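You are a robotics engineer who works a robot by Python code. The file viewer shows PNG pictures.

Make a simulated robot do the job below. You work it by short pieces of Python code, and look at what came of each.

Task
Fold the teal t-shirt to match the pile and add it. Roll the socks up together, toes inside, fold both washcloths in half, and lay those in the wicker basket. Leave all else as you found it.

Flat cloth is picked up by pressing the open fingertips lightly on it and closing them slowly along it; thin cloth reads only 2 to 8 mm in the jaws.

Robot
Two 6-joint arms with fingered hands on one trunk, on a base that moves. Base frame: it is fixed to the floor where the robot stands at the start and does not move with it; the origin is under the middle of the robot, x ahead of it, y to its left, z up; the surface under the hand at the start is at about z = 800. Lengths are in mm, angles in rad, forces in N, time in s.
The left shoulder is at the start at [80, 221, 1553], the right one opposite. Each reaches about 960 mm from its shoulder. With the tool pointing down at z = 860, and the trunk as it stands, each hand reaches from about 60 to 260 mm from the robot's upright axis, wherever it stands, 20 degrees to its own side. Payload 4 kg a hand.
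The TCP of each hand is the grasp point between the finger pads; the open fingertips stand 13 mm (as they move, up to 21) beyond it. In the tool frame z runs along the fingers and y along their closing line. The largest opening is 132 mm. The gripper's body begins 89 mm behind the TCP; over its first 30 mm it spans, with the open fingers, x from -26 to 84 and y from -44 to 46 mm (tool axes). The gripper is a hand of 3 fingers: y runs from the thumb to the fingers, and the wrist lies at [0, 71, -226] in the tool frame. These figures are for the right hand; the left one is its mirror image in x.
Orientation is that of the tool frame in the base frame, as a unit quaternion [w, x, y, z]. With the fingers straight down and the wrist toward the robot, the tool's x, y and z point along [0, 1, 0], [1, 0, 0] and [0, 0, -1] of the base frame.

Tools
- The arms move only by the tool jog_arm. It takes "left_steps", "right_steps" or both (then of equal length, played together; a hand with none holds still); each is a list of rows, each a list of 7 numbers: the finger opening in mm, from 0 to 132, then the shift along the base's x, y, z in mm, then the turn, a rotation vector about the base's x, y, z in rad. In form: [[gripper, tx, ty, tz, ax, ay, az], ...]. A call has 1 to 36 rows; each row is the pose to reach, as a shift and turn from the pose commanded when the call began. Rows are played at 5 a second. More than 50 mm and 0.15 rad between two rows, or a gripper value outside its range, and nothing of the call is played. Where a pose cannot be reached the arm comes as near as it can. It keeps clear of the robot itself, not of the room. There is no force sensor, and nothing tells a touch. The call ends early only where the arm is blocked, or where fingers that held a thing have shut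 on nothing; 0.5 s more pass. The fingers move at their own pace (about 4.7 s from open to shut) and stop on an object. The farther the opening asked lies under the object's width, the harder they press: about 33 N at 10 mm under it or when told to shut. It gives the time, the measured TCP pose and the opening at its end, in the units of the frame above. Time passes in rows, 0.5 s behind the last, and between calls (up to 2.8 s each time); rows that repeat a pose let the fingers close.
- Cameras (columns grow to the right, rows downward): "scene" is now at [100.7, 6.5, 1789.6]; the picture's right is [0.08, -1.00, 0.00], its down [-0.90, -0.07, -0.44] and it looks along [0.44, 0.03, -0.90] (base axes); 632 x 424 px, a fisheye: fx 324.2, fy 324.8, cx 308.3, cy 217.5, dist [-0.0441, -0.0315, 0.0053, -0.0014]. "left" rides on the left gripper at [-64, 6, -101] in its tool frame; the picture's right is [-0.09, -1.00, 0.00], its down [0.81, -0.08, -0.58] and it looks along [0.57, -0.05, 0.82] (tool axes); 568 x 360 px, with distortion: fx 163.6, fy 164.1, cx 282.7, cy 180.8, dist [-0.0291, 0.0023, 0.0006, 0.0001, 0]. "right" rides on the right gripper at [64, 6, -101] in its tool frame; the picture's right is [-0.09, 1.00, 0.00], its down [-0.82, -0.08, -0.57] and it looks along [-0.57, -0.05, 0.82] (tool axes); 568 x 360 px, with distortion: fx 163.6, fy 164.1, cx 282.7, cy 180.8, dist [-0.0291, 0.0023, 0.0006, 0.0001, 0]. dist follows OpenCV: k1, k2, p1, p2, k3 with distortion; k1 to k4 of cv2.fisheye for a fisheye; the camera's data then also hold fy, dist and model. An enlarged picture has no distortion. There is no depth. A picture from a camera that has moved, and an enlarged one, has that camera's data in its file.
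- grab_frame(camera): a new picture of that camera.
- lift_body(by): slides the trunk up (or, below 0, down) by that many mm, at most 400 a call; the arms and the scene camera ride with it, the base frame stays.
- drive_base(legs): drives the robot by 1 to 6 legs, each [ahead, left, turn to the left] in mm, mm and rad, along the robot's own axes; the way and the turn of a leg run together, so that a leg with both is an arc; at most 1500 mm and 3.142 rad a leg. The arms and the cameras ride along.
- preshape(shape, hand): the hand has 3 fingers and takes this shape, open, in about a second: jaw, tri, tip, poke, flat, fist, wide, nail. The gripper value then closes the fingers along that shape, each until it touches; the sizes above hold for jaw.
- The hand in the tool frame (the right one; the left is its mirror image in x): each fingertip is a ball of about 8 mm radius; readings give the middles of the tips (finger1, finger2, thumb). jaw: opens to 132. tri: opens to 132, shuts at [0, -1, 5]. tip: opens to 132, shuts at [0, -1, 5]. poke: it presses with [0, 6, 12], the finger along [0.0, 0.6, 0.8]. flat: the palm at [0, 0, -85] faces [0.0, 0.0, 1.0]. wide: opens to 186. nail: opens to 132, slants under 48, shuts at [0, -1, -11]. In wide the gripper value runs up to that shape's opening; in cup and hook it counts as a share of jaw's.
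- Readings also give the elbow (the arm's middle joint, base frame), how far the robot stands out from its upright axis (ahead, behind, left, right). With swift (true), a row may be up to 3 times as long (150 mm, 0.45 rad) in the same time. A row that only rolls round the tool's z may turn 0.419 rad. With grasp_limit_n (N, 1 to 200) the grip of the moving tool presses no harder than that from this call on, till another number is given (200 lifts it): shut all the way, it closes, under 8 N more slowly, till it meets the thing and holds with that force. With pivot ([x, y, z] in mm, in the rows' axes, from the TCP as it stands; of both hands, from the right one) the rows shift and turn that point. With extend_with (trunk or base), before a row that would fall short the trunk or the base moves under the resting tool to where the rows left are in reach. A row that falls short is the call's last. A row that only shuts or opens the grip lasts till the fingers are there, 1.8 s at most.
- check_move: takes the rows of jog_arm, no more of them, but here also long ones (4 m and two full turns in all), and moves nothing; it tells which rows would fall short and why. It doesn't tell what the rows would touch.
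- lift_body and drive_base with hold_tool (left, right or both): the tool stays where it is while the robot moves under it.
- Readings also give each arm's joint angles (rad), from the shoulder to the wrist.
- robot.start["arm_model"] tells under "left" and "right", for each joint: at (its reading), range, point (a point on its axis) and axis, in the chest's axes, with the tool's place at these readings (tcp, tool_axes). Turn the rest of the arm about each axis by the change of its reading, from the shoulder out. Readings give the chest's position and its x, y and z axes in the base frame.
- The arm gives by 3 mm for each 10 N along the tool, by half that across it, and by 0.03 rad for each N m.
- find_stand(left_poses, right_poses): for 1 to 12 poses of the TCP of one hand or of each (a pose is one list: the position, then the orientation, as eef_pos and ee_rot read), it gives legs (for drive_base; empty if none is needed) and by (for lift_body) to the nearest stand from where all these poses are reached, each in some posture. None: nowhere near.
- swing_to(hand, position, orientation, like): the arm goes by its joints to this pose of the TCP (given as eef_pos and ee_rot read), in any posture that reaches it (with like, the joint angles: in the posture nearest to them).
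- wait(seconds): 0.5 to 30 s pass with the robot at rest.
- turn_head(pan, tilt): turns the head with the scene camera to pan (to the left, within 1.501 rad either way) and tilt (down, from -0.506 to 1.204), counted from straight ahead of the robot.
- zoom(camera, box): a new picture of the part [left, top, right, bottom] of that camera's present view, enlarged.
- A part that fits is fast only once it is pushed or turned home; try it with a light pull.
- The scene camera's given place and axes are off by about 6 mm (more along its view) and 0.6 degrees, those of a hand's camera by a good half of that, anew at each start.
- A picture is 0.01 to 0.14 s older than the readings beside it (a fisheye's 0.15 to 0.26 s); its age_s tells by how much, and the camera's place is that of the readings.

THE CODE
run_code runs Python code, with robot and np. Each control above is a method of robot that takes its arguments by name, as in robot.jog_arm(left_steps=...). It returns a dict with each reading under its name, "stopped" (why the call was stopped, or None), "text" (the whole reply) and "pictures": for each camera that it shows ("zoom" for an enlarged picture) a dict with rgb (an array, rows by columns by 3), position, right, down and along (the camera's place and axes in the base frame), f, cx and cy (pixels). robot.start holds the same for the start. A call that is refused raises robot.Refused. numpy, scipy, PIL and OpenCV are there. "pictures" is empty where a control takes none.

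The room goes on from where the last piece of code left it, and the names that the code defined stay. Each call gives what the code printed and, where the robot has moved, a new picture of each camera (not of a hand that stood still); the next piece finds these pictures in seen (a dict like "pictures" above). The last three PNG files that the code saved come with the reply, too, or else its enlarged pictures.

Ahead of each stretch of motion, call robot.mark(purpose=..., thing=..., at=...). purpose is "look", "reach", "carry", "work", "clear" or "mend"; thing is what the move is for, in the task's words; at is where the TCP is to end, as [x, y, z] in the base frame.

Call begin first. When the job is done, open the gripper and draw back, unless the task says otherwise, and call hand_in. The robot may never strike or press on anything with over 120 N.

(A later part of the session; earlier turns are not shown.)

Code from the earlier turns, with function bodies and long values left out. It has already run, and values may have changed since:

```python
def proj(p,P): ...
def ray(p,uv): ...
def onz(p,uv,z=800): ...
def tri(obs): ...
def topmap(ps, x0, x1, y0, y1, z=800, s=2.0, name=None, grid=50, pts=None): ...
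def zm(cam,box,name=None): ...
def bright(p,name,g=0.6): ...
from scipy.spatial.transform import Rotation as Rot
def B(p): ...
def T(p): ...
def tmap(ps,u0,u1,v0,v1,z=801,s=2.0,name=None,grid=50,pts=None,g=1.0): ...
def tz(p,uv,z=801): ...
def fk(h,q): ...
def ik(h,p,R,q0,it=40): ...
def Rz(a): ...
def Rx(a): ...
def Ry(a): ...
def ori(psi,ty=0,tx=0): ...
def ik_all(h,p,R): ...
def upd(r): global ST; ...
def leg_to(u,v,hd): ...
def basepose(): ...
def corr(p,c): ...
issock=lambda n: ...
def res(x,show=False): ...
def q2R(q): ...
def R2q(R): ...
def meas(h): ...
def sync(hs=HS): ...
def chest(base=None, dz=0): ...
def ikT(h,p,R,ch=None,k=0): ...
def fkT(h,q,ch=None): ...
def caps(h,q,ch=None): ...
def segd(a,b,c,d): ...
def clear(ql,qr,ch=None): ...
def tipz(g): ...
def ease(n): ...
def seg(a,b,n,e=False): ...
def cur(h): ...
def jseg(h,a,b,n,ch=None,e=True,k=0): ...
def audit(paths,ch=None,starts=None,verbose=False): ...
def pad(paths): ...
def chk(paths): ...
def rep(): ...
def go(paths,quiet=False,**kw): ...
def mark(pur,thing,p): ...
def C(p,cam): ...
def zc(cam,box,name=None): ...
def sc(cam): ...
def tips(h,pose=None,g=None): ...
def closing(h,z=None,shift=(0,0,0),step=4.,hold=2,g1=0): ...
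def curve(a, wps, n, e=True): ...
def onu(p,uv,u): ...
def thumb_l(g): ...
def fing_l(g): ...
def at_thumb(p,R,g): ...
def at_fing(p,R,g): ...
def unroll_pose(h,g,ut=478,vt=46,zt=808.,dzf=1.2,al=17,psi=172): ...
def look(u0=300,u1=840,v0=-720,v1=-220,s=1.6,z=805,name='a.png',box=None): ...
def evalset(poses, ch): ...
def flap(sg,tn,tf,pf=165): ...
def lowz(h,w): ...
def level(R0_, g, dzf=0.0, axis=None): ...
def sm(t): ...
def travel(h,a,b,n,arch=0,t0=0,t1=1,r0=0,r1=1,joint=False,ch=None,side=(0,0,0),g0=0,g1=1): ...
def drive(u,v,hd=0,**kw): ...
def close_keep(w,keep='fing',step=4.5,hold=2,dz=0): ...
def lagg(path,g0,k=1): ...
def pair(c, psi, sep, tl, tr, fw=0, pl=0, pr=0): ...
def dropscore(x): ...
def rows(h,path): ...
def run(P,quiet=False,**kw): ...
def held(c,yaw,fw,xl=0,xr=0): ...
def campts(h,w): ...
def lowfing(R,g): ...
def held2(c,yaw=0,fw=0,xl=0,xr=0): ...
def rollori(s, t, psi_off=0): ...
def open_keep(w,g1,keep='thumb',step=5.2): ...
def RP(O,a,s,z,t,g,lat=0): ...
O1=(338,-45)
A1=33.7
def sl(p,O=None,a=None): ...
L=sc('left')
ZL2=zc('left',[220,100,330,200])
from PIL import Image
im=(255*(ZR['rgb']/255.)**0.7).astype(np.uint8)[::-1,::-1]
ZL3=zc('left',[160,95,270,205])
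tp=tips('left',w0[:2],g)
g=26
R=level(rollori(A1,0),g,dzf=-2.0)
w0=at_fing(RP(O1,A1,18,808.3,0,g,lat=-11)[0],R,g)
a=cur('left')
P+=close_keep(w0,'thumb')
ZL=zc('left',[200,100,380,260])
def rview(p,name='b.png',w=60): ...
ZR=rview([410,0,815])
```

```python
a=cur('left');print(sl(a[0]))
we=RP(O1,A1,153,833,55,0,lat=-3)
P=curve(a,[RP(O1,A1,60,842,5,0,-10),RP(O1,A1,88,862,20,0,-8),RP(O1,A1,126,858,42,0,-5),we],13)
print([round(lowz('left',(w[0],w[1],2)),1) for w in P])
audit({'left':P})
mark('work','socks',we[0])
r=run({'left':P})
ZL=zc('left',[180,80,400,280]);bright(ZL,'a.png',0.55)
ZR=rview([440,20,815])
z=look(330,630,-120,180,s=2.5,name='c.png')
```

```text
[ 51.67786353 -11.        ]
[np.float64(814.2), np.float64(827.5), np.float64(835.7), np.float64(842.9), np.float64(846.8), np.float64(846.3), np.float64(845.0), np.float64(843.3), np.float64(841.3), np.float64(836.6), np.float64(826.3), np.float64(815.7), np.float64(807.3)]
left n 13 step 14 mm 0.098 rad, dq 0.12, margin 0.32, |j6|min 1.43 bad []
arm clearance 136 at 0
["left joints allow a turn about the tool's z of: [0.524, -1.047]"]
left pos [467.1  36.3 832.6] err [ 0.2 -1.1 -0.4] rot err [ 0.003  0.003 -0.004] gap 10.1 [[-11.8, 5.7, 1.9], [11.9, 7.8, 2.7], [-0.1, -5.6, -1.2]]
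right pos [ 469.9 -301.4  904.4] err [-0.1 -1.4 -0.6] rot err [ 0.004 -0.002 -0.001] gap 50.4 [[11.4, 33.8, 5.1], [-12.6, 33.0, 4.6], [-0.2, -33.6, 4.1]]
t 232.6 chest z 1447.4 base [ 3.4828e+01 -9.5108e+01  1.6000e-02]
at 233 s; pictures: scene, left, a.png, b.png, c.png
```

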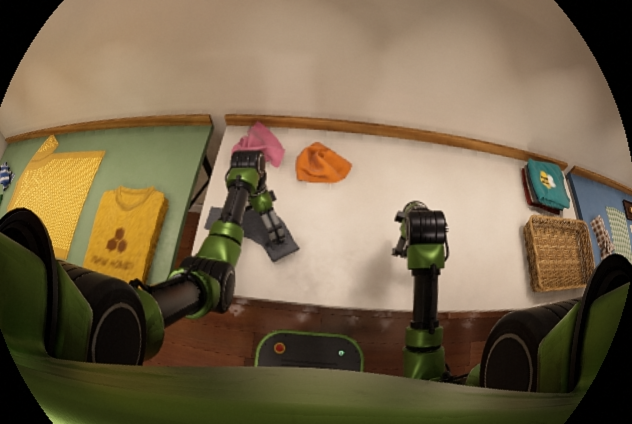

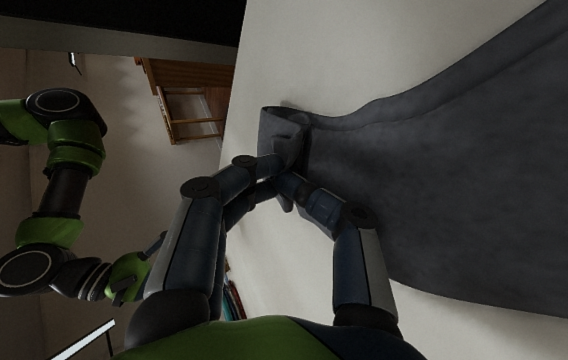

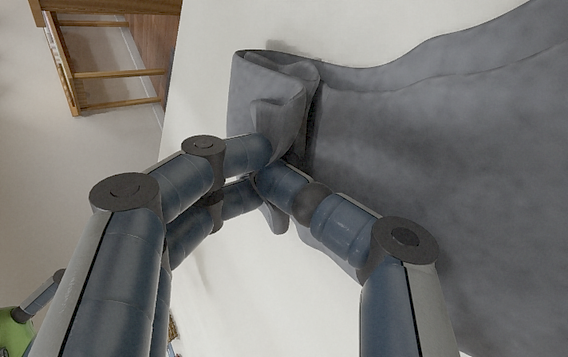

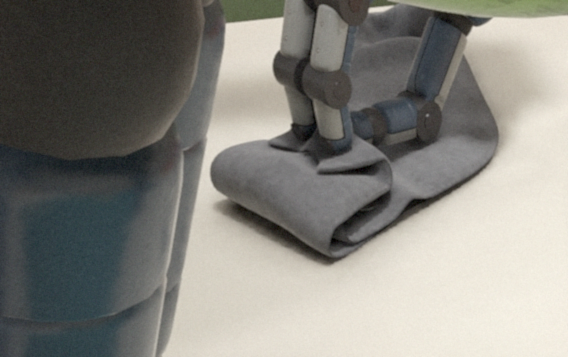

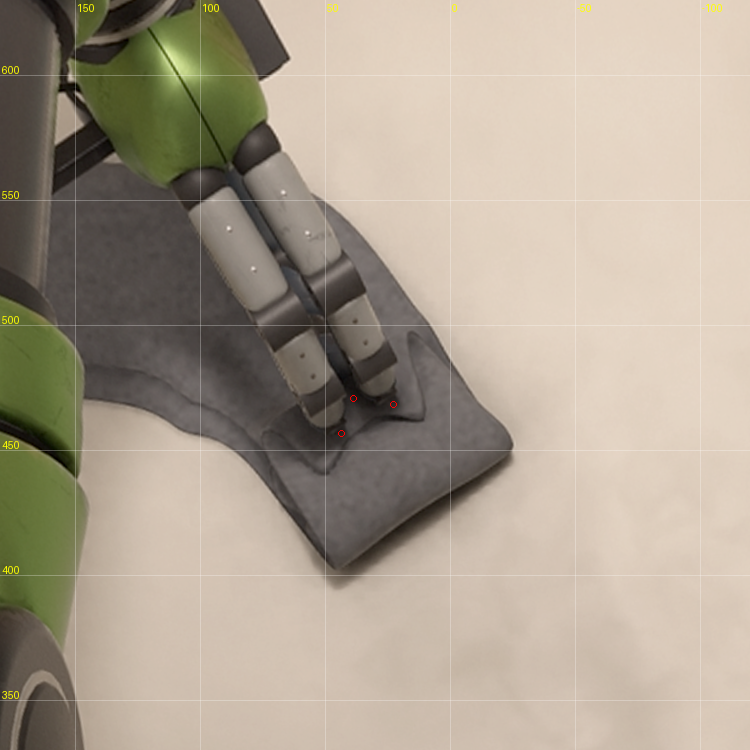

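```python
def release_path(a_dir,hov,g1=28,n=12,g0=4,fw=24):
    a=cur('left');a=(a[0],a[1],g0)
    O_=open_keep(a,g1,'thumb');b=O_[-1]
    m1=(b[0]+RP((0,0),a_dir,fw,8,0,0)[0],b[1],g1+8)
    Rm=Rot.from_rotvec(0.35*Rot.from_matrix(hov[1]@b[1].T).as_rotvec()).as_matrix()@b[1]
    pm=m1[0]*0.8+hov[0]*0.2;pm[2]=max(hov[0][2]-4,m1[0][2]+22)
    return O_+curve(b,[m1,(pm,Rm,hov[2]),hov],n)
hov=RP(O1,A1,118,876,-15,42,-3)
P=release_path(A1,hov,n=13)
print([round(lowz('left',w),1) for w in P])
print([(int(sl(tips('left',w[:2],w[2])[2])[0]),int(tips('left',w[:2],w[2])[2][2])) for w in P])
audit({'left':P})
mark('clear','socks',hov[0])
r=run({'left':P})
L=sc('left');ZL=zc('left',[200,70,400,250]);bright(ZL,'a.png',0.55)
tmap([L,ZL],370,590,-70,150,z=818,s=3.5,name='c.png',g=0.6,pts=tips('left'))
ZR=rview([450,25,815])
```

```text
[np.float64(808.4), np.float64(809.2), np.float64(810.0), np.float64(810.5), np.float64(814.3), np.float64(820.6), np.float64(828.9), np.float64(837.0), np.float64(844.1), np.float64(848.5), np.float64(852.7), np.float64(856.9), np.float64(860.9), np.float64(862.0), np.float64(859.4), np.float64(857.3), np.float64(855.7)]
[(155, 822), (155, 822), (155, 822), (155, 822), (175, 825), (182, 829), (184, 837), (184, 845), (183, 852), (181, 856), (178, 860), (174, 864), (168, 868), (163, 872), (157, 875), (151, 877), (147, 879)]
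left n 17 step 19 mm 0.131 rad, dq 0.14, margin 0.31, |j6|min 1.38 bad []
arm clearance 138 at 16
["left joints allow a turn about the tool's z of: [0.873, -0.873]"]
left pos [438.7  16.6 875.8] err [ 0.8 -1.4 -0.2] rot err [0.002 0.005 0.002] gap 40.3 [[-12.0, 28.9, 5.4], [11.7, 29.3, 4.5], [0.7, -30.4, 4.1]]
right pos [ 470.2 -301.5  904.3] err [ 0.2 -1.5 -0.7] rot err [ 0.004 -0.002 -0.001] gap 50.4 [[11.4, 33.8, 5.1], [-12.6, 33.0, 4.6], [-0.2, -33.6, 4.1]]
t 236.8 chest z 1447.4 base [ 3.4828e+01 -9.5108e+01  1.6000e-02]
at 237 s; pictures: scene, left, a.png, c.png, b.png
```

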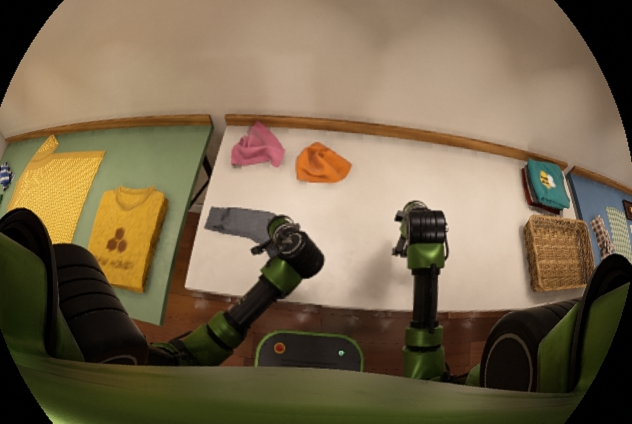

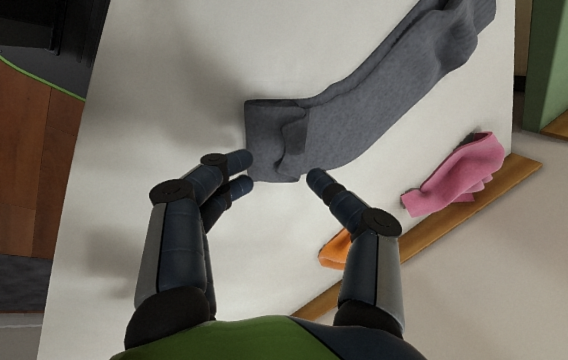

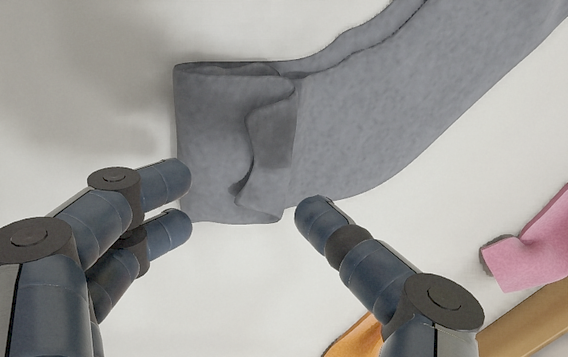

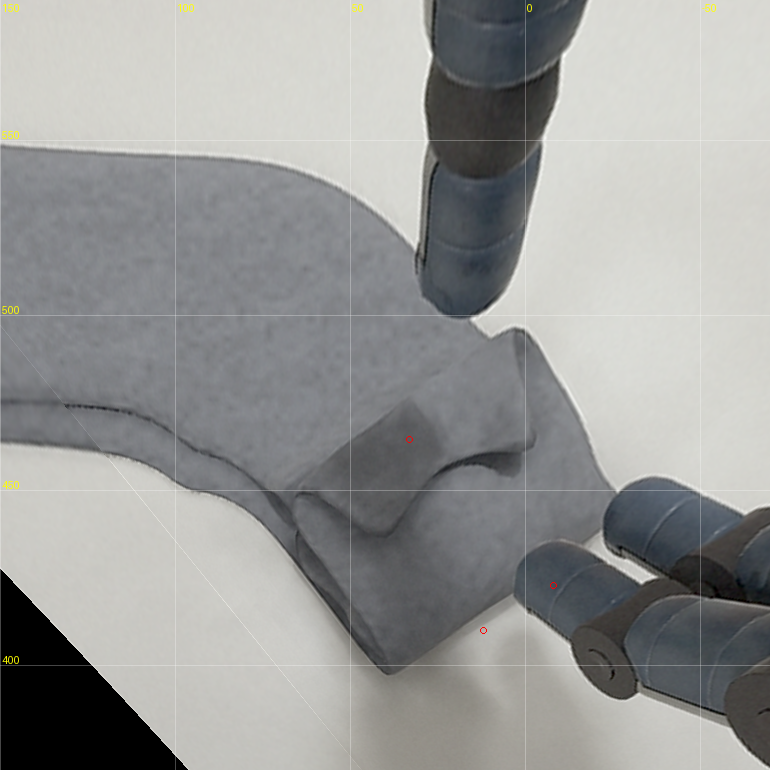

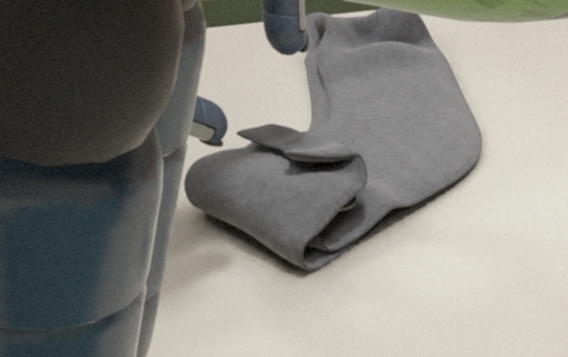

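```python
g=42
R=rollori(A1,-20)
w0=at_fing(RP(O1,A1,84,809.3,0,g,lat=-4)[0],R,g)
tp=tips('left',w0[:2],g);print(tp.round(1),sl(tp).round(1),lowz('left',w0))
a=cur('left')
P=curve(a,[(w0[0]+RP((0,0),A1,-1,24,0,0)[0],R,g),w0],6)
Cl=close_keep(w0,'thumb',hold=1)
# a thick pinch: the hand follows only half of the last part of the closing
P+=Cl
print([(int(sl(tips('left',w[:2],w[2])[0])[0]),int(tips('left',w[:2],w[2])[0][2])) for w in P])
audit({'left':P})
mark('reach','socks',w0[0])
r=run({'left':P})
ZL=zc('left',[200,100,380,260]);bright(ZL,'a.png',0.55)
ZR=rview([440,20,815])
```

```text
[[417.1 -11.5 809.2]
 [403.7   8.5 809.2]
 [455.4  28.5 830.2]] [[ 84.4 -16. ]
 [ 84.4   8. ]
 [138.4  -4. ]] 801.2315959713347
[(88, 857), (85, 847), (83, 836), (83, 825), (83, 815), (84, 809), (88, 810), (92, 812), (97, 813), (101, 815), (105, 816), (109, 818), (113, 819), (118, 821), (123, 823), (123, 823)]
left n 16 step 11 mm 0.033 rad, dq 0.06, margin 0.62, |j6|min 1.29 bad []
arm clearance 138 at 0
["left joints allow a turn about the tool's z of: [1.047, -1.222]"]
left pos [448.1  21.7 830.8] err [ 0.5 -1.6 -0.2] rot err [-0.002  0.005  0.002] gap 14.0 [[-12.7, 9.3, 2.8], [11.8, 10.6, 3.5], [0.1, -7.0, 0.0]]
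right pos [ 470.2 -301.5  904.3] err [ 0.2 -1.5 -0.7] rot err [ 0.004 -0.002 -0.001] gap 50.4 [[11.4, 33.8, 5.1], [-12.6, 33.0, 4.6], [-0.2, -33.6, 4.1]]
t 240.3 chest z 1447.4 base [ 3.4800e+01 -9.5204e+01  1.6000e-02]
at 240 s; pictures: scene, left, a.png, b.png
```

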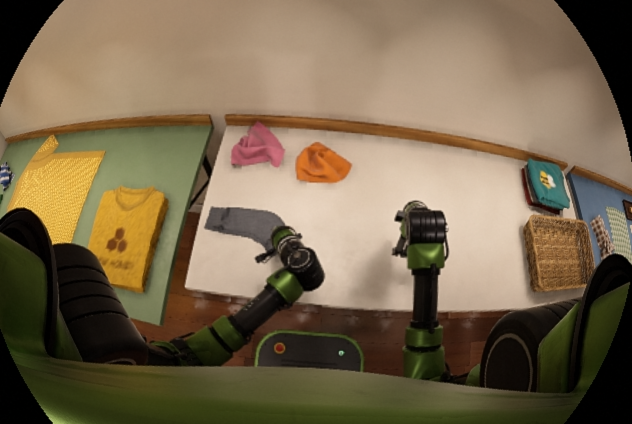

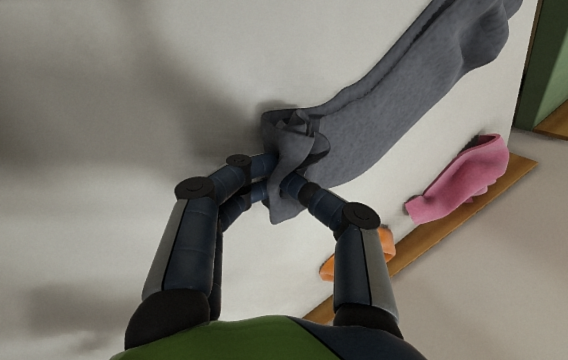

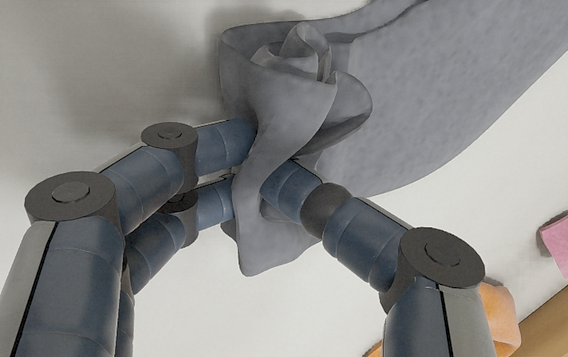

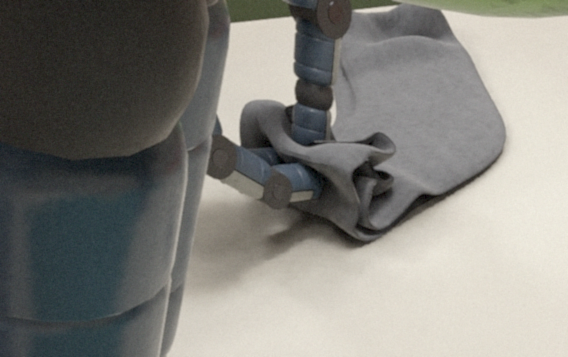

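```python
a=cur('left');print(sl(a[0]))
def W(s,z,t,lat,ang,g=0): return (RP(O1,A1,s,z,0,0,lat)[0],rollori(ang,t),g)
we=W(188,838,55,1,45)
P=curve(a,[W(137,845,2,-4,35),W(161,853,30,-2,40),we],11)
print([round(lowz('left',(w[0],w[1],6)),1) for w in P])
audit({'left':P})
mark('work','socks',we[0])
r=run({'left':P})
ZL=zc('left',[180,80,400,280]);bright(ZL,'a.png',0.55)
ZR=rview([470,45,815])
z=look(350,650,-80,220,s=2.5,name='c.png')
```

```text
[129.0865918  -4.       ]
[np.float64(818.5), np.float64(823.5), np.float64(829.0), np.float64(833.2), np.float64(834.9), np.float64(836.0), np.float64(835.6), np.float64(832.6), np.float64(826.8), np.float64(818.1), np.float64(811.2)]
left n 11 step 9 mm 0.155 rad, dq 0.16, margin 0.36, |j6|min 1.29 bad []
arm clearance 153 at 0
Traceback (most recent call last):
  File "code121", line 8, in <module>
    r=run({'left':P})
  File "code73", line 7, in run
    r=go(P,quiet=quiet,**kw)
  File "code11", line 81, in go
    r=upd(robot.jog_arm(**{h+'_steps':rows(h,v) for h,v in part.items()},**kw))
          ~~~~~~~~~~~~~^^^^^^^^^^^^^^^^^^^^^^^^^^^^^^^^^^^^^^^^^^^^^^^^^^^^^^^
Refused: row 6 steps farther than a row can; nothing moved
at 240 s; pictures: scene
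```

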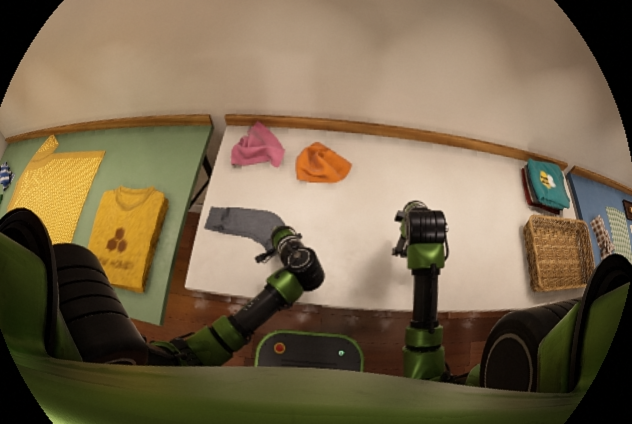

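```python
P=curve(a,[W(137,845,2,-4,35),W(161,853,30,-2,40),we],12)
audit({'left':P})
mark('work','socks',we[0])
r=run({'left':P})
ZL=zc('left',[180,80,400,280]);bright(ZL,'a.png',0.55)
ZR=rview([470,45,815])
z=look(350,650,-80,220,s=2.5,name='c.png')
```

```text
left n 12 step 8 mm 0.141 rad, dq 0.14, margin 0.36, |j6|min 1.29 bad []
arm clearance 153 at 0
["left joints allow a turn about the tool's z of: [0.524, -1.222]"]
left pos [494.4  58.9 837.5] err [ 0.6 -1.3 -0.5] rot err [-0.001  0.001 -0.001] gap 11.9 [[-12.1, 11.4, 4.1], [11.8, 11.3, 3.6], [0.0, -4.9, -1.0]]
right pos [ 470.4 -301.1  904.2] err [ 0.4 -1.1 -0.8] rot err [ 0.004 -0.002 -0.001] gap 50.4 [[11.4, 33.8, 5.1], [-12.6, 33.0, 4.6], [-0.2, -33.6, 4.1]]
t 243.2 chest z 1447.4 base [ 3.4828e+01 -9.5108e+01  1.6000e-02]
at 244 s; pictures: scene, left, a.png, b.png, c.png
```

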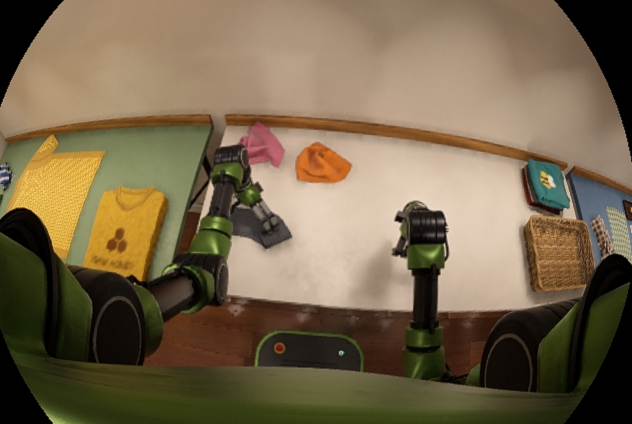

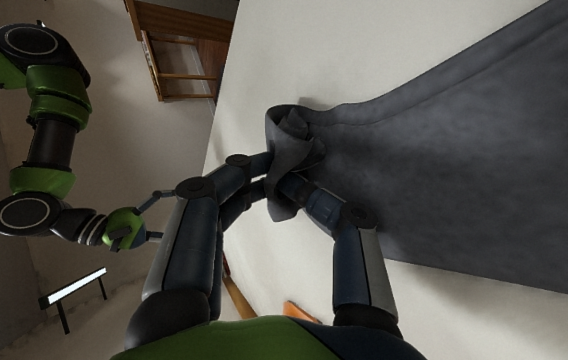

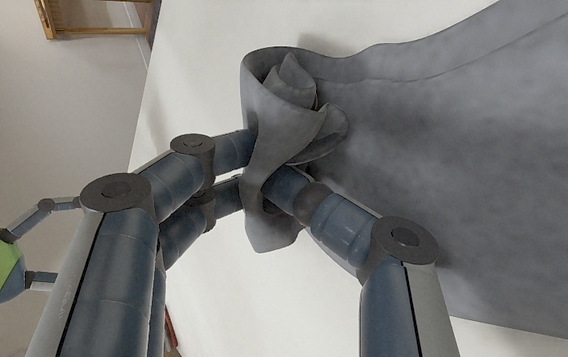

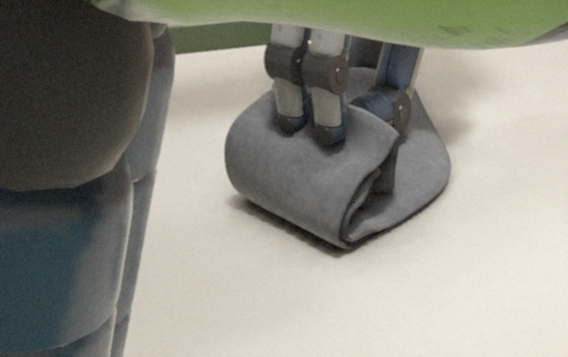

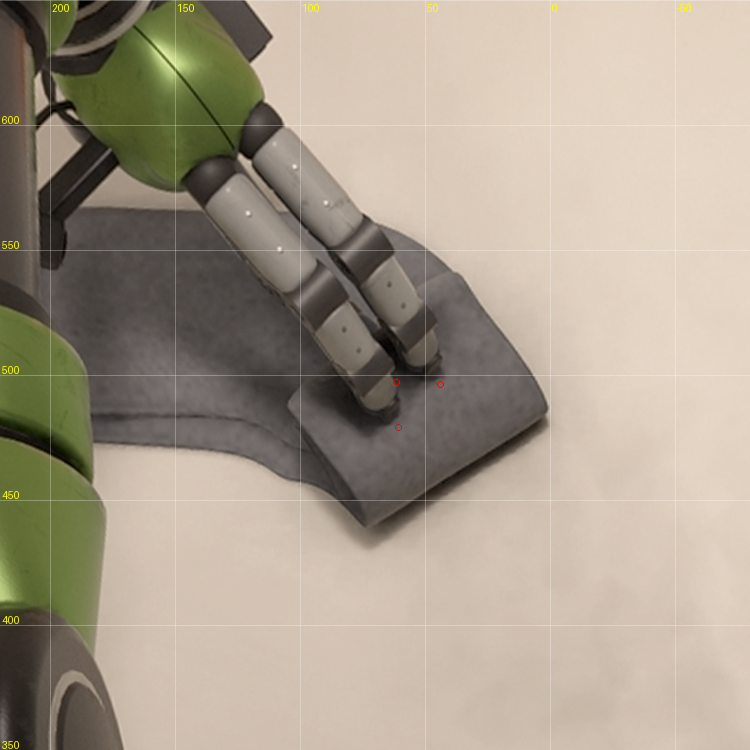

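```python
a=cur('left')
w1=W(201,834,57,5,50)
P0=seg(a,w1,3)
def release_from(a,a_dir,hov,g1=28,n=12,fw=24):
    O_=open_keep(a,g1,'thumb');b=O_[-1]
    m1=(b[0]+RP((0,0),a_dir,fw,7,0,0)[0],b[1],g1+8)
    Rm=Rot.from_rotvec(0.35*Rot.from_matrix(hov[1]@b[1].T).as_rotvec()).as_matrix()@b[1]
    pm=m1[0]*0.8+hov[0]*0.2;pm[2]=max(hov[0][2]-4,m1[0][2]+22)
    return O_+curve(b,[m1,(pm,Rm,hov[2]),hov],n)
hov=W(176,886,-15,0,42,48)
P=P0+release_from((w1[0],w1[1],6),50,hov,n=14)
print([round(lowz('left',w),1) for w in P])
print([(int(sl(tips('left',w[:2],w[2])[2])[0]),int(tips('left',w[:2],w[2])[2][2])) for w in P])
audit({'left':P})
mark('work','socks',w1[0])
r=run({'left':P})
L=sc('left');ZL=zc('left',[200,70,400,250]);bright(ZL,'a.png',0.55)
tmap([L,ZL],400,620,-30,190,z=820,s=3.5,name='c.png',g=0.6,pts=tips('left'))
ZR=rview([490,60,815],w=50)
```

```text
[np.float64(811.0), np.float64(809.2), np.float64(807.5), np.float64(807.6), np.float64(808.4), np.float64(809.2), np.float64(809.4), np.float64(812.2), np.float64(817.8), np.float64(828.0), np.float64(838.0), np.float64(847.8), np.float64(853.9), np.float64(858.4), np.float64(862.9), np.float64(867.4), np.float64(871.5), np.float64(871.2), np.float64(868.7), np.float64(866.5), np.float64(864.9)]
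[(193, 827), (198, 826), (202, 824), (203, 822), (203, 822), (203, 822), (203, 822), (221, 824), (229, 828), (231, 836), (233, 846), (234, 855), (234, 862), (233, 866), (231, 870), (227, 875), (223, 879), (219, 883), (215, 886), (211, 888), (208, 890)]
left n 21 step 18 mm 0.125 rad, dq 0.14, margin 0.32, |j6|min 1.40 bad []
arm clearance 147 at 20
["left joints allow a turn about the tool's z of: [0.873, -0.873]"]
left pos [485.5  51.2 885.7] err [ 1.1 -1.5 -0.3] rot err [ 0.003 -0.     0.001] gap 47.9 [[-11.5, 32.1, 4.4], [11.3, 32.7, 5.4], [-0.1, -32.7, 3.8]]
right pos [ 470.4 -301.6  904.2] err [ 0.4 -1.6 -0.8] rot err [ 0.006 -0.001 -0.001] gap 50.4 [[11.4, 33.8, 5.1], [-12.6, 33.0, 4.6], [-0.2, -33.6, 4.1]]
t 248.3 chest z 1447.4 base [ 3.4828e+01 -9.5108e+01  1.6000e-02]
at 248 s; pictures: scene, left, a.png, c.png, b.png
```

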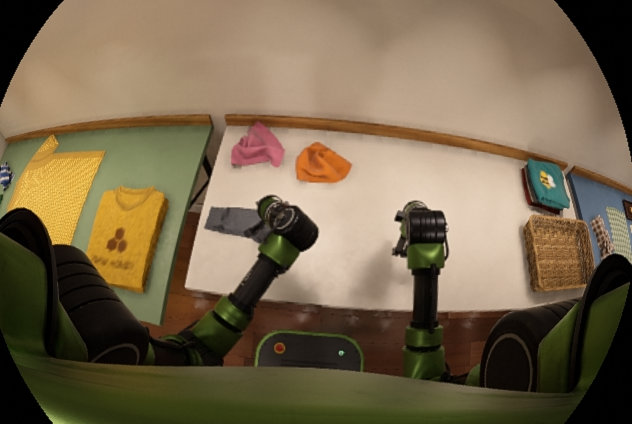

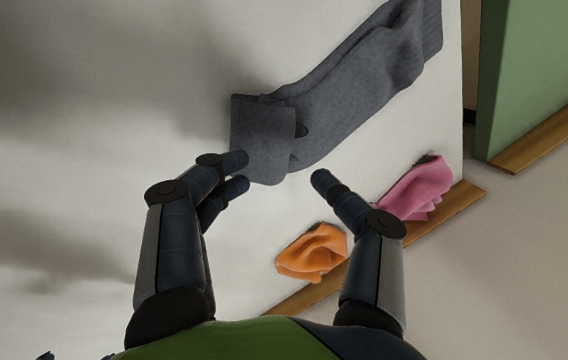

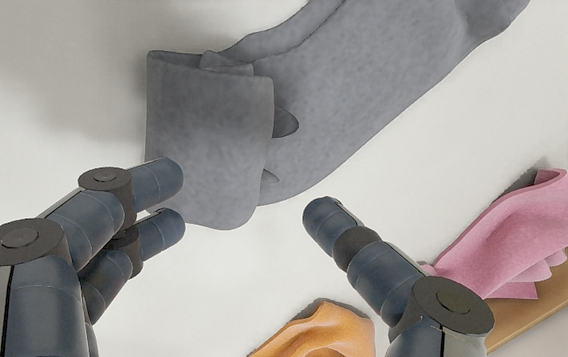

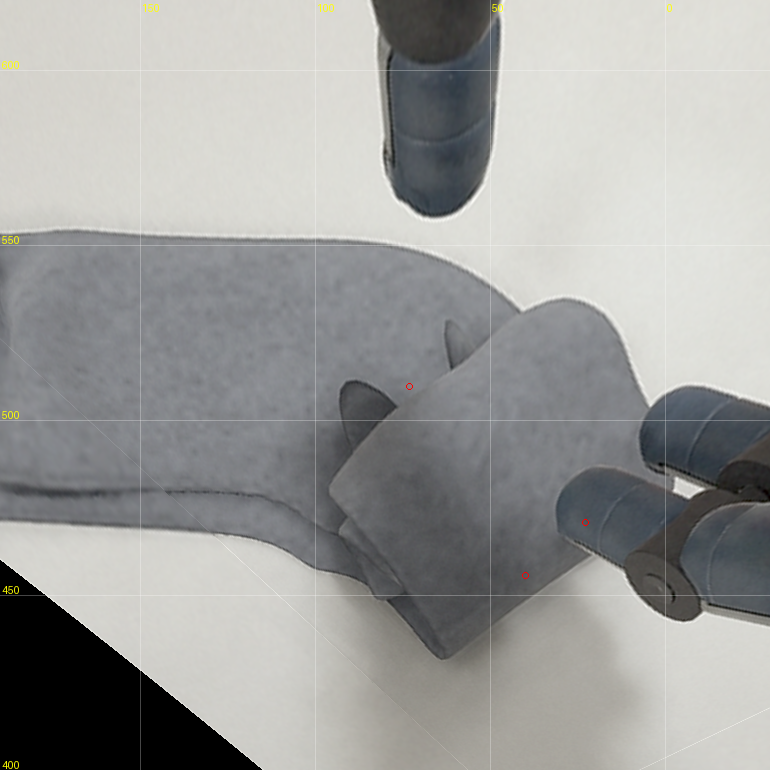

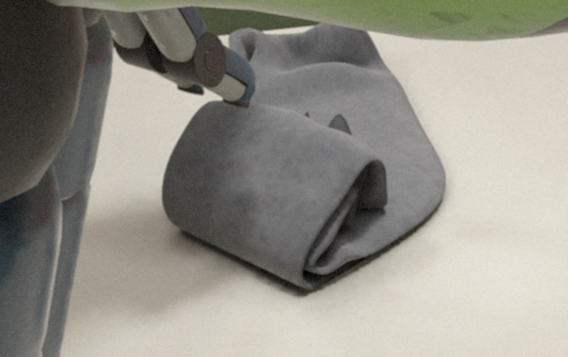

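```python
def t3(*pairs):
    o=tri(list(pairs));p=T(o[0]);print(p.round(1),sl(p).round(1),np.round(o[1],1));return p
t3((ZR,(382,162)),(ZL,(243,226)))
t3((ZR,(215,101)),(ZL,(272,78)))
t3((ZR,(341,115)),(ZL,(298,126)))
t3((ZR,(165,195)),(ZL,(148,52)))
for uv in [(307,291),(386,208),(180,232)]:
    p=tz(ZR,uv,804)[0];print(uv,p.round(1),sl(p).round(1))
```

```text
[473.7  32.1 847.8] [155.7 -11.2] [34.5 34.5]
[516.7 104.7 748.5] [231.7  25.4] [7.6 7.6]
[485.7  83.8 799.1] [194.4  25.2] [32.8 32.8]
[486.7  53.4 816.6] [178.3  -0.6] [55.2 55.2]
(307, 291) [499.6 220.1 804. ] [281.6 130.9]
(386, 208) [447.1 128.9 804. ] [187.3  84.2]
(180, 232) [551.9 127.7 804. ] [273.8  25. ]
at 248 s; pictures: none, as the robot has not moved
```

```python
def fl(Z,uv): H,Wd=Z['rgb'].shape[:2];return (Z,(Wd-1-uv[0],H-1-uv[1]))
t3(fl(ZR,(382,162)),(ZL,(243,226)))
t3(fl(ZR,(215,101)),(ZL,(272,78)))
t3(fl(ZR,(341,115)),(ZL,(298,126)))
t3(fl(ZR,(165,195)),(ZL,(148,52)))
for uv in [(307,291),(386,208),(180,232)]:
    p=tz(*fl(ZR,uv),804)[0];print(uv,p.round(1),sl(p).round(1))
```

```text
[528.5  28.4 830.1] [199.2 -44.6] [0.3 0.3]
[470.1  94.4 836.7] [187.3  42.7] [3.4 3.4]
[517.4  92.  821.2] [225.2  14.5] [6.6 6.6]
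[434.3  62.8 812.7] [139.9  36.3] [1.9 1.9]
(307, 291) [485.2 -15.3 804. ] [139.  -56.9]
(386, 208) [532.1  43.2 804. ] [210.4 -34.3]
(180, 232) [439.1  46.8 804. ] [135.   20.3]
at 248 s; pictures: none, as the robot has not moved
```

```python
g=52
R=rollori(37,-22)
w0=at_fing(RP(O1,A1,126,809.5,0,g,lat=-8)[0],R,g)
tp=tips('left',w0[:2],g);print(tp.round(1),sl(tp).round(1),lowz('left',w0))
a=cur('left')
P=curve(a,[(w0[0]+RP((0,0),A1,-2,26,0,0)[0],R,g),w0],6)
P=[(p,R_,g) for p,R_,_ in P]
Cl=close_keep(w0,'thumb',hold=1,dz=-7)
P+=Cl
print([(int(sl(tips('left',w[:2],w[2])[0])[0]),int(tips('left',w[:2],w[2])[0][2])) for w in P])
print([(int(sl(tips('left',w[:2],w[2])[2])[0]),int(tips('left',w[:2],w[2])[2][2])) for w in P])
def WU(u,v,z,ang,t,g=0): return (np.array([u,v,z],float),rollori(ang,t),g)
b=P[-1];print(b[0])
we=WU(521,114,839,86,57)
P2=curve(b,[WU(498,57,848,45,2),WU(514,82,858,66,30),we],16)
audit({'left':P+P2})
mark('reach','socks',w0[0])
r=run({'left':P})
ZL=zc('left',[200,100,380,260]);bright(ZL,'a.png',0.55)
ZR=rview([490,50,815],w=50)
```

```text
[[454.8   8.9 809.4]
 [440.3  28.1 809.4]
 [497.5  56.1 836. ]] [[127.  -20. ]
 [125.7   4. ]
 [188.8  -4.4]] 801.4250786813168
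[(140, 865), (131, 855), (125, 842), (125, 829), (125, 817), (127, 809), (131, 810), (135, 811), (139, 812), (143, 813), (147, 814), (152, 815), (156, 816), (160, 818), (164, 819), (168, 820), (175, 821), (175, 821)]
[(202, 886), (194, 878), (187, 867), (186, 855), (187, 844), (188, 836), (188, 835), (188, 834), (188, 834), (188, 833), (188, 832), (188, 832), (188, 831), (188, 831), (188, 830), (188, 829), (188, 829), (188, 829)]
[490.04992481  50.49553724 829.53739356]
left n 34 step 13 mm 0.131 rad, dq 0.11, margin 0.37, |j6|min 1.22 bad []
arm clearance 140 at 1
["left joints allow a turn about the tool's z of: [0.873, -1.396]"]
left pos [490.6  48.7 828.7] err [ 0.6 -1.8 -0.8] rot err [-0.001  0.006  0.   ] gap 14.8 [[-11.4, 11.5, 3.1], [12.2, 9.9, 2.8], [-0.2, -9.1, -0.3]]
right pos [ 470.3 -301.5  904.2] err [ 0.3 -1.5 -0.8] rot err [ 0.006 -0.001 -0.001] gap 50.4 [[11.4, 33.8, 5.1], [-12.6, 33.0, 4.6], [-0.2, -33.6, 4.1]]
t 252.1 chest z 1447.4 base [ 3.4828e+01 -9.5108e+01  1.6000e-02]
at 252 s; pictures: scene, left, a.png, b.png
```

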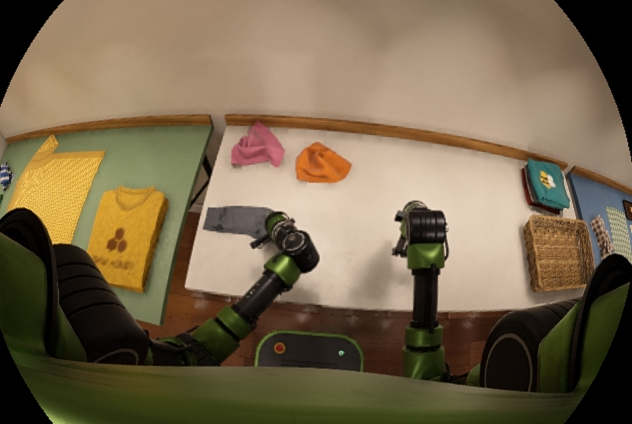

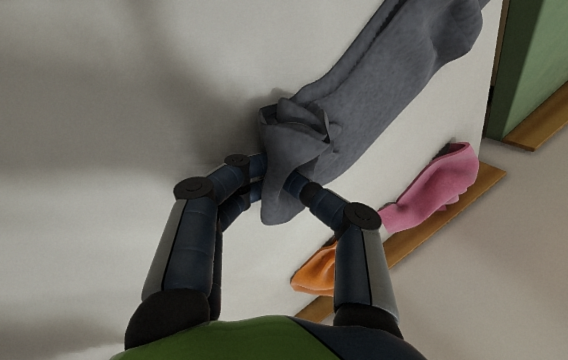

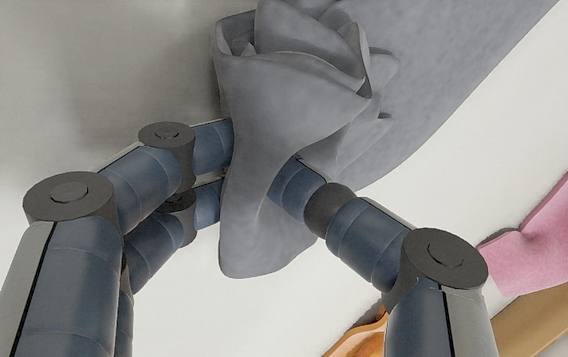

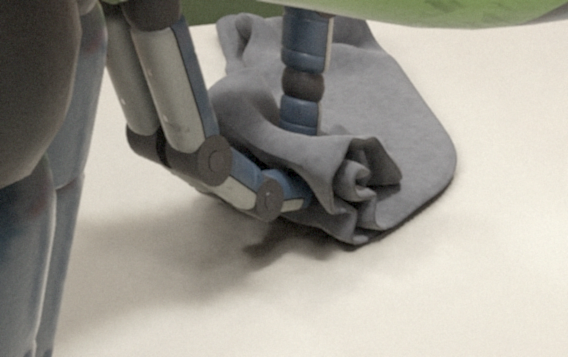

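```python
a=cur('left')
we=WU(521,116,839,88,57)
P=curve(a,[WU(499,57,847,46,2),WU(515,83,857,68,30),we],16)
print([round(lowz('left',(w[0],w[1],6)),1) for w in P])
audit({'left':P})
mark('work','socks',we[0])
r=run({'left':P})
ZL=zc('left',[180,80,400,280]);bright(ZL,'a.png',0.55)
ZR=rview([520,100,815],w=50)
z=look(380,680,-20,280,s=2.5,name='c.png')
```

```text
[np.float64(816.1), np.float64(820.1), np.float64(824.8), np.float64(829.6), np.float64(834.2), np.float64(836.3), np.float64(838.0), np.float64(839.4), np.float64(840.0), np.float64(839.5), np.float64(837.5), np.float64(834.2), np.float64(828.5), np.float64(821.8), np.float64(815.8), np.float64(810.9)]
left n 16 step 8 mm 0.132 rad, dq 0.11, margin 0.37, |j6|min 1.24 bad []
arm clearance 163 at 0
["left joints allow a turn about the tool's z of: [1.047, -0.873]"]
left pos [521.6 115.  838.7] err [ 0.6 -1.  -0.3] rot err [ 0.001 -0.002 -0.003] gap 14.0 [[-11.4, 11.5, 3.1], [11.8, 11.9, 4.6], [0.0, -5.0, -1.1]]
right pos [ 470.2 -301.   904.4] err [ 0.2 -1.  -0.6] rot err [ 0.004 -0.002 -0.001] gap 50.4 [[11.4, 33.8, 5.1], [-12.6, 33.0, 4.6], [-0.2, -33.6, 4.1]]
t 255.8 chest z 1447.4 base [ 3.4828e+01 -9.5108e+01  1.6000e-02]
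at 256 s; pictures: scene, left, a.png, b.png, c.png
```

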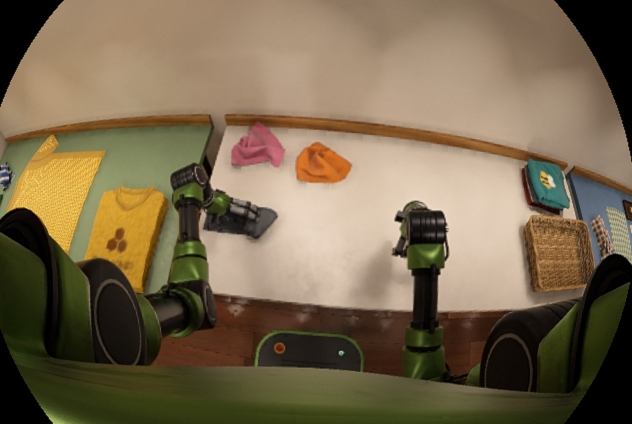

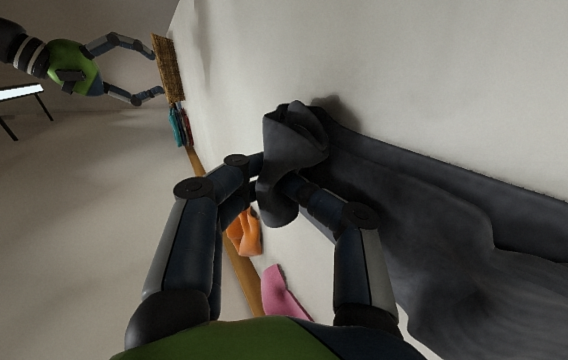

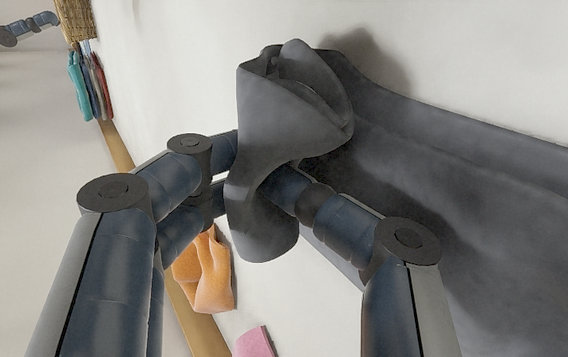

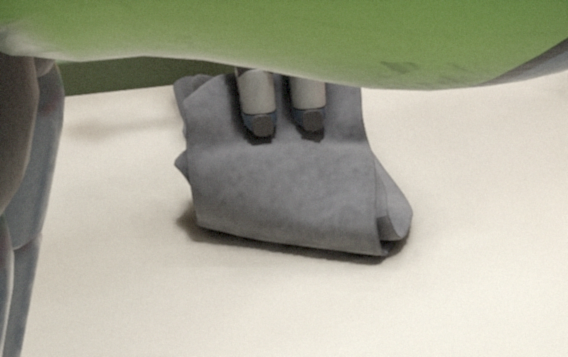

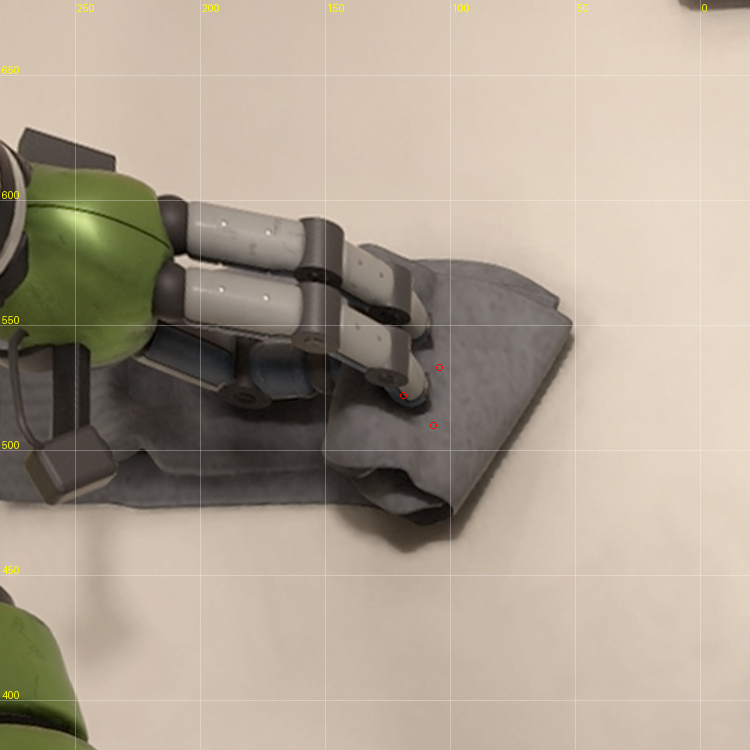

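```python
a=cur('left')
w1=WU(522,123,835,90,57)
P0=seg(a,w1,2)
hov=WU(516,100,892,78,-14,52)
P=P0+release_from((w1[0],w1[1],6),90,hov,n=14,fw=28)
print([round(lowz('left',w),1) for w in P])
print([(int(tips('left',w[:2],w[2])[2][1]),int(tips('left',w[:2],w[2])[2][2])) for w in P])
audit({'left':P})
mark('work','socks',w1[0])
r=run({'left':P})
L=sc('left');ZL=zc('left',[200,70,400,250]);bright(ZL,'a.png',0.55)
tmap([L,ZL],420,640,20,300,z=820,s=3.2,name='c.png',g=0.6,pts=tips('left'))
ZR=rview([520,110,815],w=45)
```

```text
[np.float64(810.5), np.float64(808.5), np.float64(808.6), np.float64(809.4), np.float64(810.2), np.float64(810.4), np.float64(812.7), np.float64(817.0), np.float64(827.8), np.float64(839.2), np.float64(851.0), np.float64(858.3), np.float64(863.0), np.float64(867.8), np.float64(872.5), np.float64(876.8), np.float64(877.6), np.float64(874.9), np.float64(872.7), np.float64(870.9)]
[(120, 827), (124, 825), (125, 823), (125, 823), (125, 823), (125, 823), (145, 824), (156, 827), (158, 835), (160, 847), (161, 859), (162, 866), (161, 871), (159, 875), (155, 880), (151, 884), (146, 888), (141, 891), (137, 894), (133, 896)]
left n 20 step 19 mm 0.125 rad, dq 0.13, margin 0.21, |j6|min 1.58 bad []
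arm clearance 173 at 19
["left joints allow a turn about the tool's z of: [1.396, -0.349]"]
left pos [516.8  98.7 892.3] err [ 0.8 -1.3  0.3] rot err [0.003 0.004 0.002] gap 51.1 [[-11.6, 34.0, 5.3], [11.8, 34.5, 4.8], [-0.2, -34.6, 3.8]]
right pos [ 470.2 -301.7  904.3] err [ 0.2 -1.7 -0.7] rot err [ 0.004 -0.002 -0.001] gap 50.4 [[11.4, 33.8, 5.1], [-12.6, 33.0, 4.6], [-0.2, -33.6, 4.1]]
t 260.6 chest z 1447.4 base [ 3.4828e+01 -9.5108e+01  1.6000e-02]
at 261 s; pictures: scene, left, a.png, c.png, b.png
```

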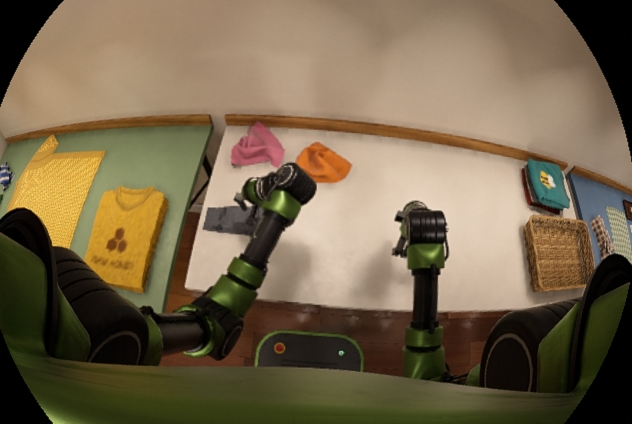

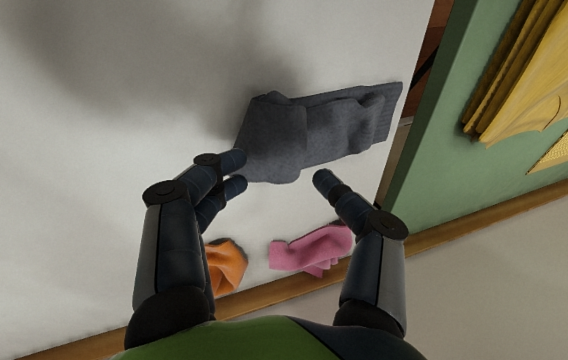

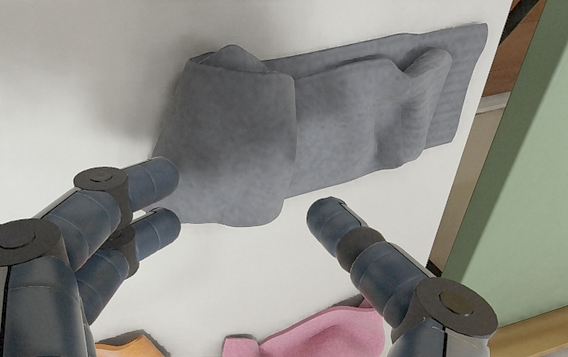

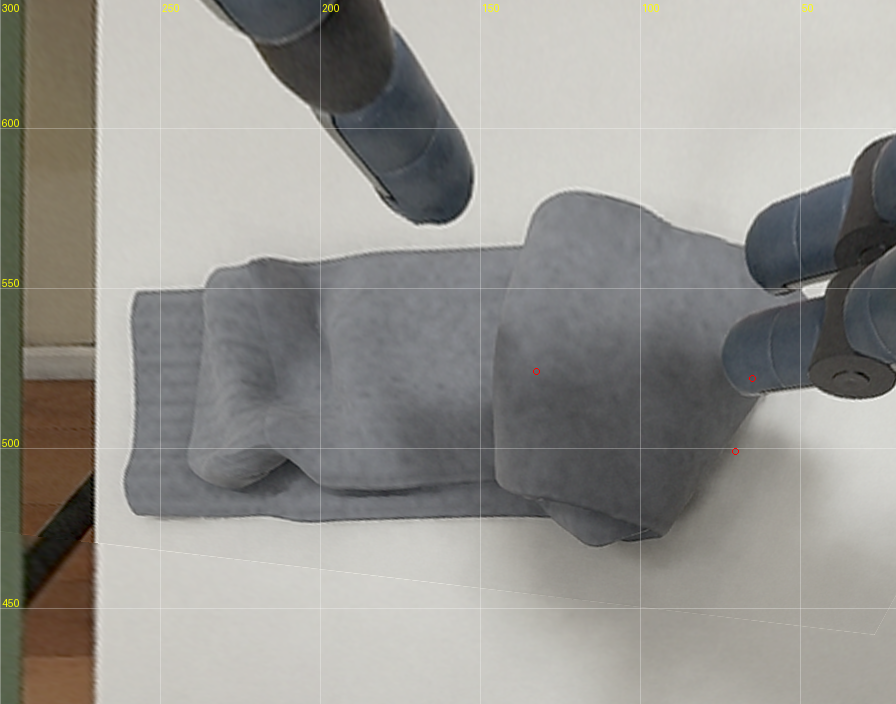

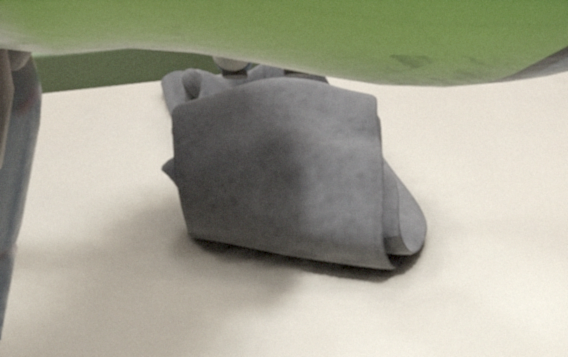

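```python
t3(fl(ZR,(377,99)),(ZL,(265,224)))
t3(fl(ZR,(174,107)),(ZL,(292,76)))
t3(fl(ZR,(162,168)),(ZL,(235,45)))
t3(fl(ZR,(188,232)),(ZL,(190,62)))
for uv in [(392,267),(290,255),(192,238),(420,250)]:
    p=tz(*fl(ZR,uv),806)[0];print(uv,p.round(1))
g=54
R=rollori(78,-26)
w0=at_fing([517,58,809.5],R,g)
tp=tips('left',w0[:2],g);print(tp.round(1),lowz('left',w0))
a=cur('left')
P=curve(a,[(w0[0]+RP((0,0),78,-3,28,0,0)[0],R,g),w0],6)
P=[(p,R_,g) for p,R_,_ in P]
P+=close_keep(w0,'thumb',hold=1,dz=-9)
b=P[-1];print(b[0])
we=WU(524,176,842,90,58)
P2=curve(b,[WU(526,119,849,82,-2),WU(525,146,859,87,28),we],15)
audit({'left':P+P2})
```

```text
[567.  118.2 837.1] [281.1   8.7] [0.3 0.3]
[482.5 138.3 836. ] [221.9  72.4] [1.7 1.7]
[469.8 116.  821.2] [199.   60.8] [0.1 0.1]
[475.7  94.6 803.9] [192.1  39.8] [0.9 0.9]
(392, 267) [551.9  36.3 806. ]
(290, 255) [513.2  57.6 806. ]
(192, 238) [475.5  83.5 806. ]
(420, 250) [567.   47.2 806. ]
[[528.8  55.9 809.5]
 [505.3  60.8 809.5]
 [530.  119.4 841.2]] 801.4123257706423
[528.09284058 110.1877118  832.0853071 ]
left n 34 step 14 mm 0.127 rad, dq 0.13, margin 0.20, |j6|min 1.61 bad []
arm clearance 126 at 3
at 261 s; pictures: none, as the robot has not moved
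```

```python
g=62
R=rollori(75,-25)
w0=at_fing([510,45,809.5],R,g)
tp=tips('left',w0[:2],g);print(tp.round(1),lowz('left',w0))
a=cur('left')
P=curve(a,[(w0[0]+RP((0,0),75,-3,32,0,0)[0],R,g),w0],7)
P=[(p,R_,g) for p,R_,_ in P]
print([(int(tips('left',w[:2],w[2])[0][1]),int(tips('left',w[:2],w[2])[0][2])) for w in P])
P+=close_keep(w0,'thumb',hold=1,dz=-11,step=5)
b=P[-1];print(b[0])
audit({'left':P})
mark('reach','socks',w0[0])
r=run({'left':P})
ZL=zc('left',[190,80,390,260]);bright(ZL,'a.png',0.55)
z=look(380,680,-20,280,s=2.5,name='c.png')
```

```text
[[521.7  42.2 809.4]
 [498.5  48.5 809.4]
 [528.3 113.1 843.5]] 801.4154763476519
[(55, 873), (48, 865), (41, 855), (39, 842), (39, 830), (40, 818), (42, 809)]
[525.8260579  104.06365218 832.5302936 ]
left n 20 step 12 mm 0.060 rad, dq 0.07, margin 0.21, |j6|min 1.69 bad []
arm clearance 120 at 4
["left joints allow a turn about the tool's z of: [1.396, -0.524]"]
left pos [526.5 102.3 832. ] err [ 0.7 -1.8 -0.5] rot err [-0.006  0.005  0.002] gap 17.6 [[-12.0, 11.1, 3.3], [11.9, 10.8, 1.9], [-1.0, -10.4, 0.5]]
right pos [ 470.2 -301.6  904.2] err [ 0.2 -1.6 -0.8] rot err [ 0.004 -0.002 -0.001] gap 50.4 [[11.4, 33.8, 5.1], [-12.6, 33.0, 4.6], [-0.2, -33.6, 4.1]]
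t 264.8 chest z 1447.4 base [ 3.4828e+01 -9.5108e+01  1.6000e-02]
at 265 s; pictures: scene, left, a.png, c.png
```

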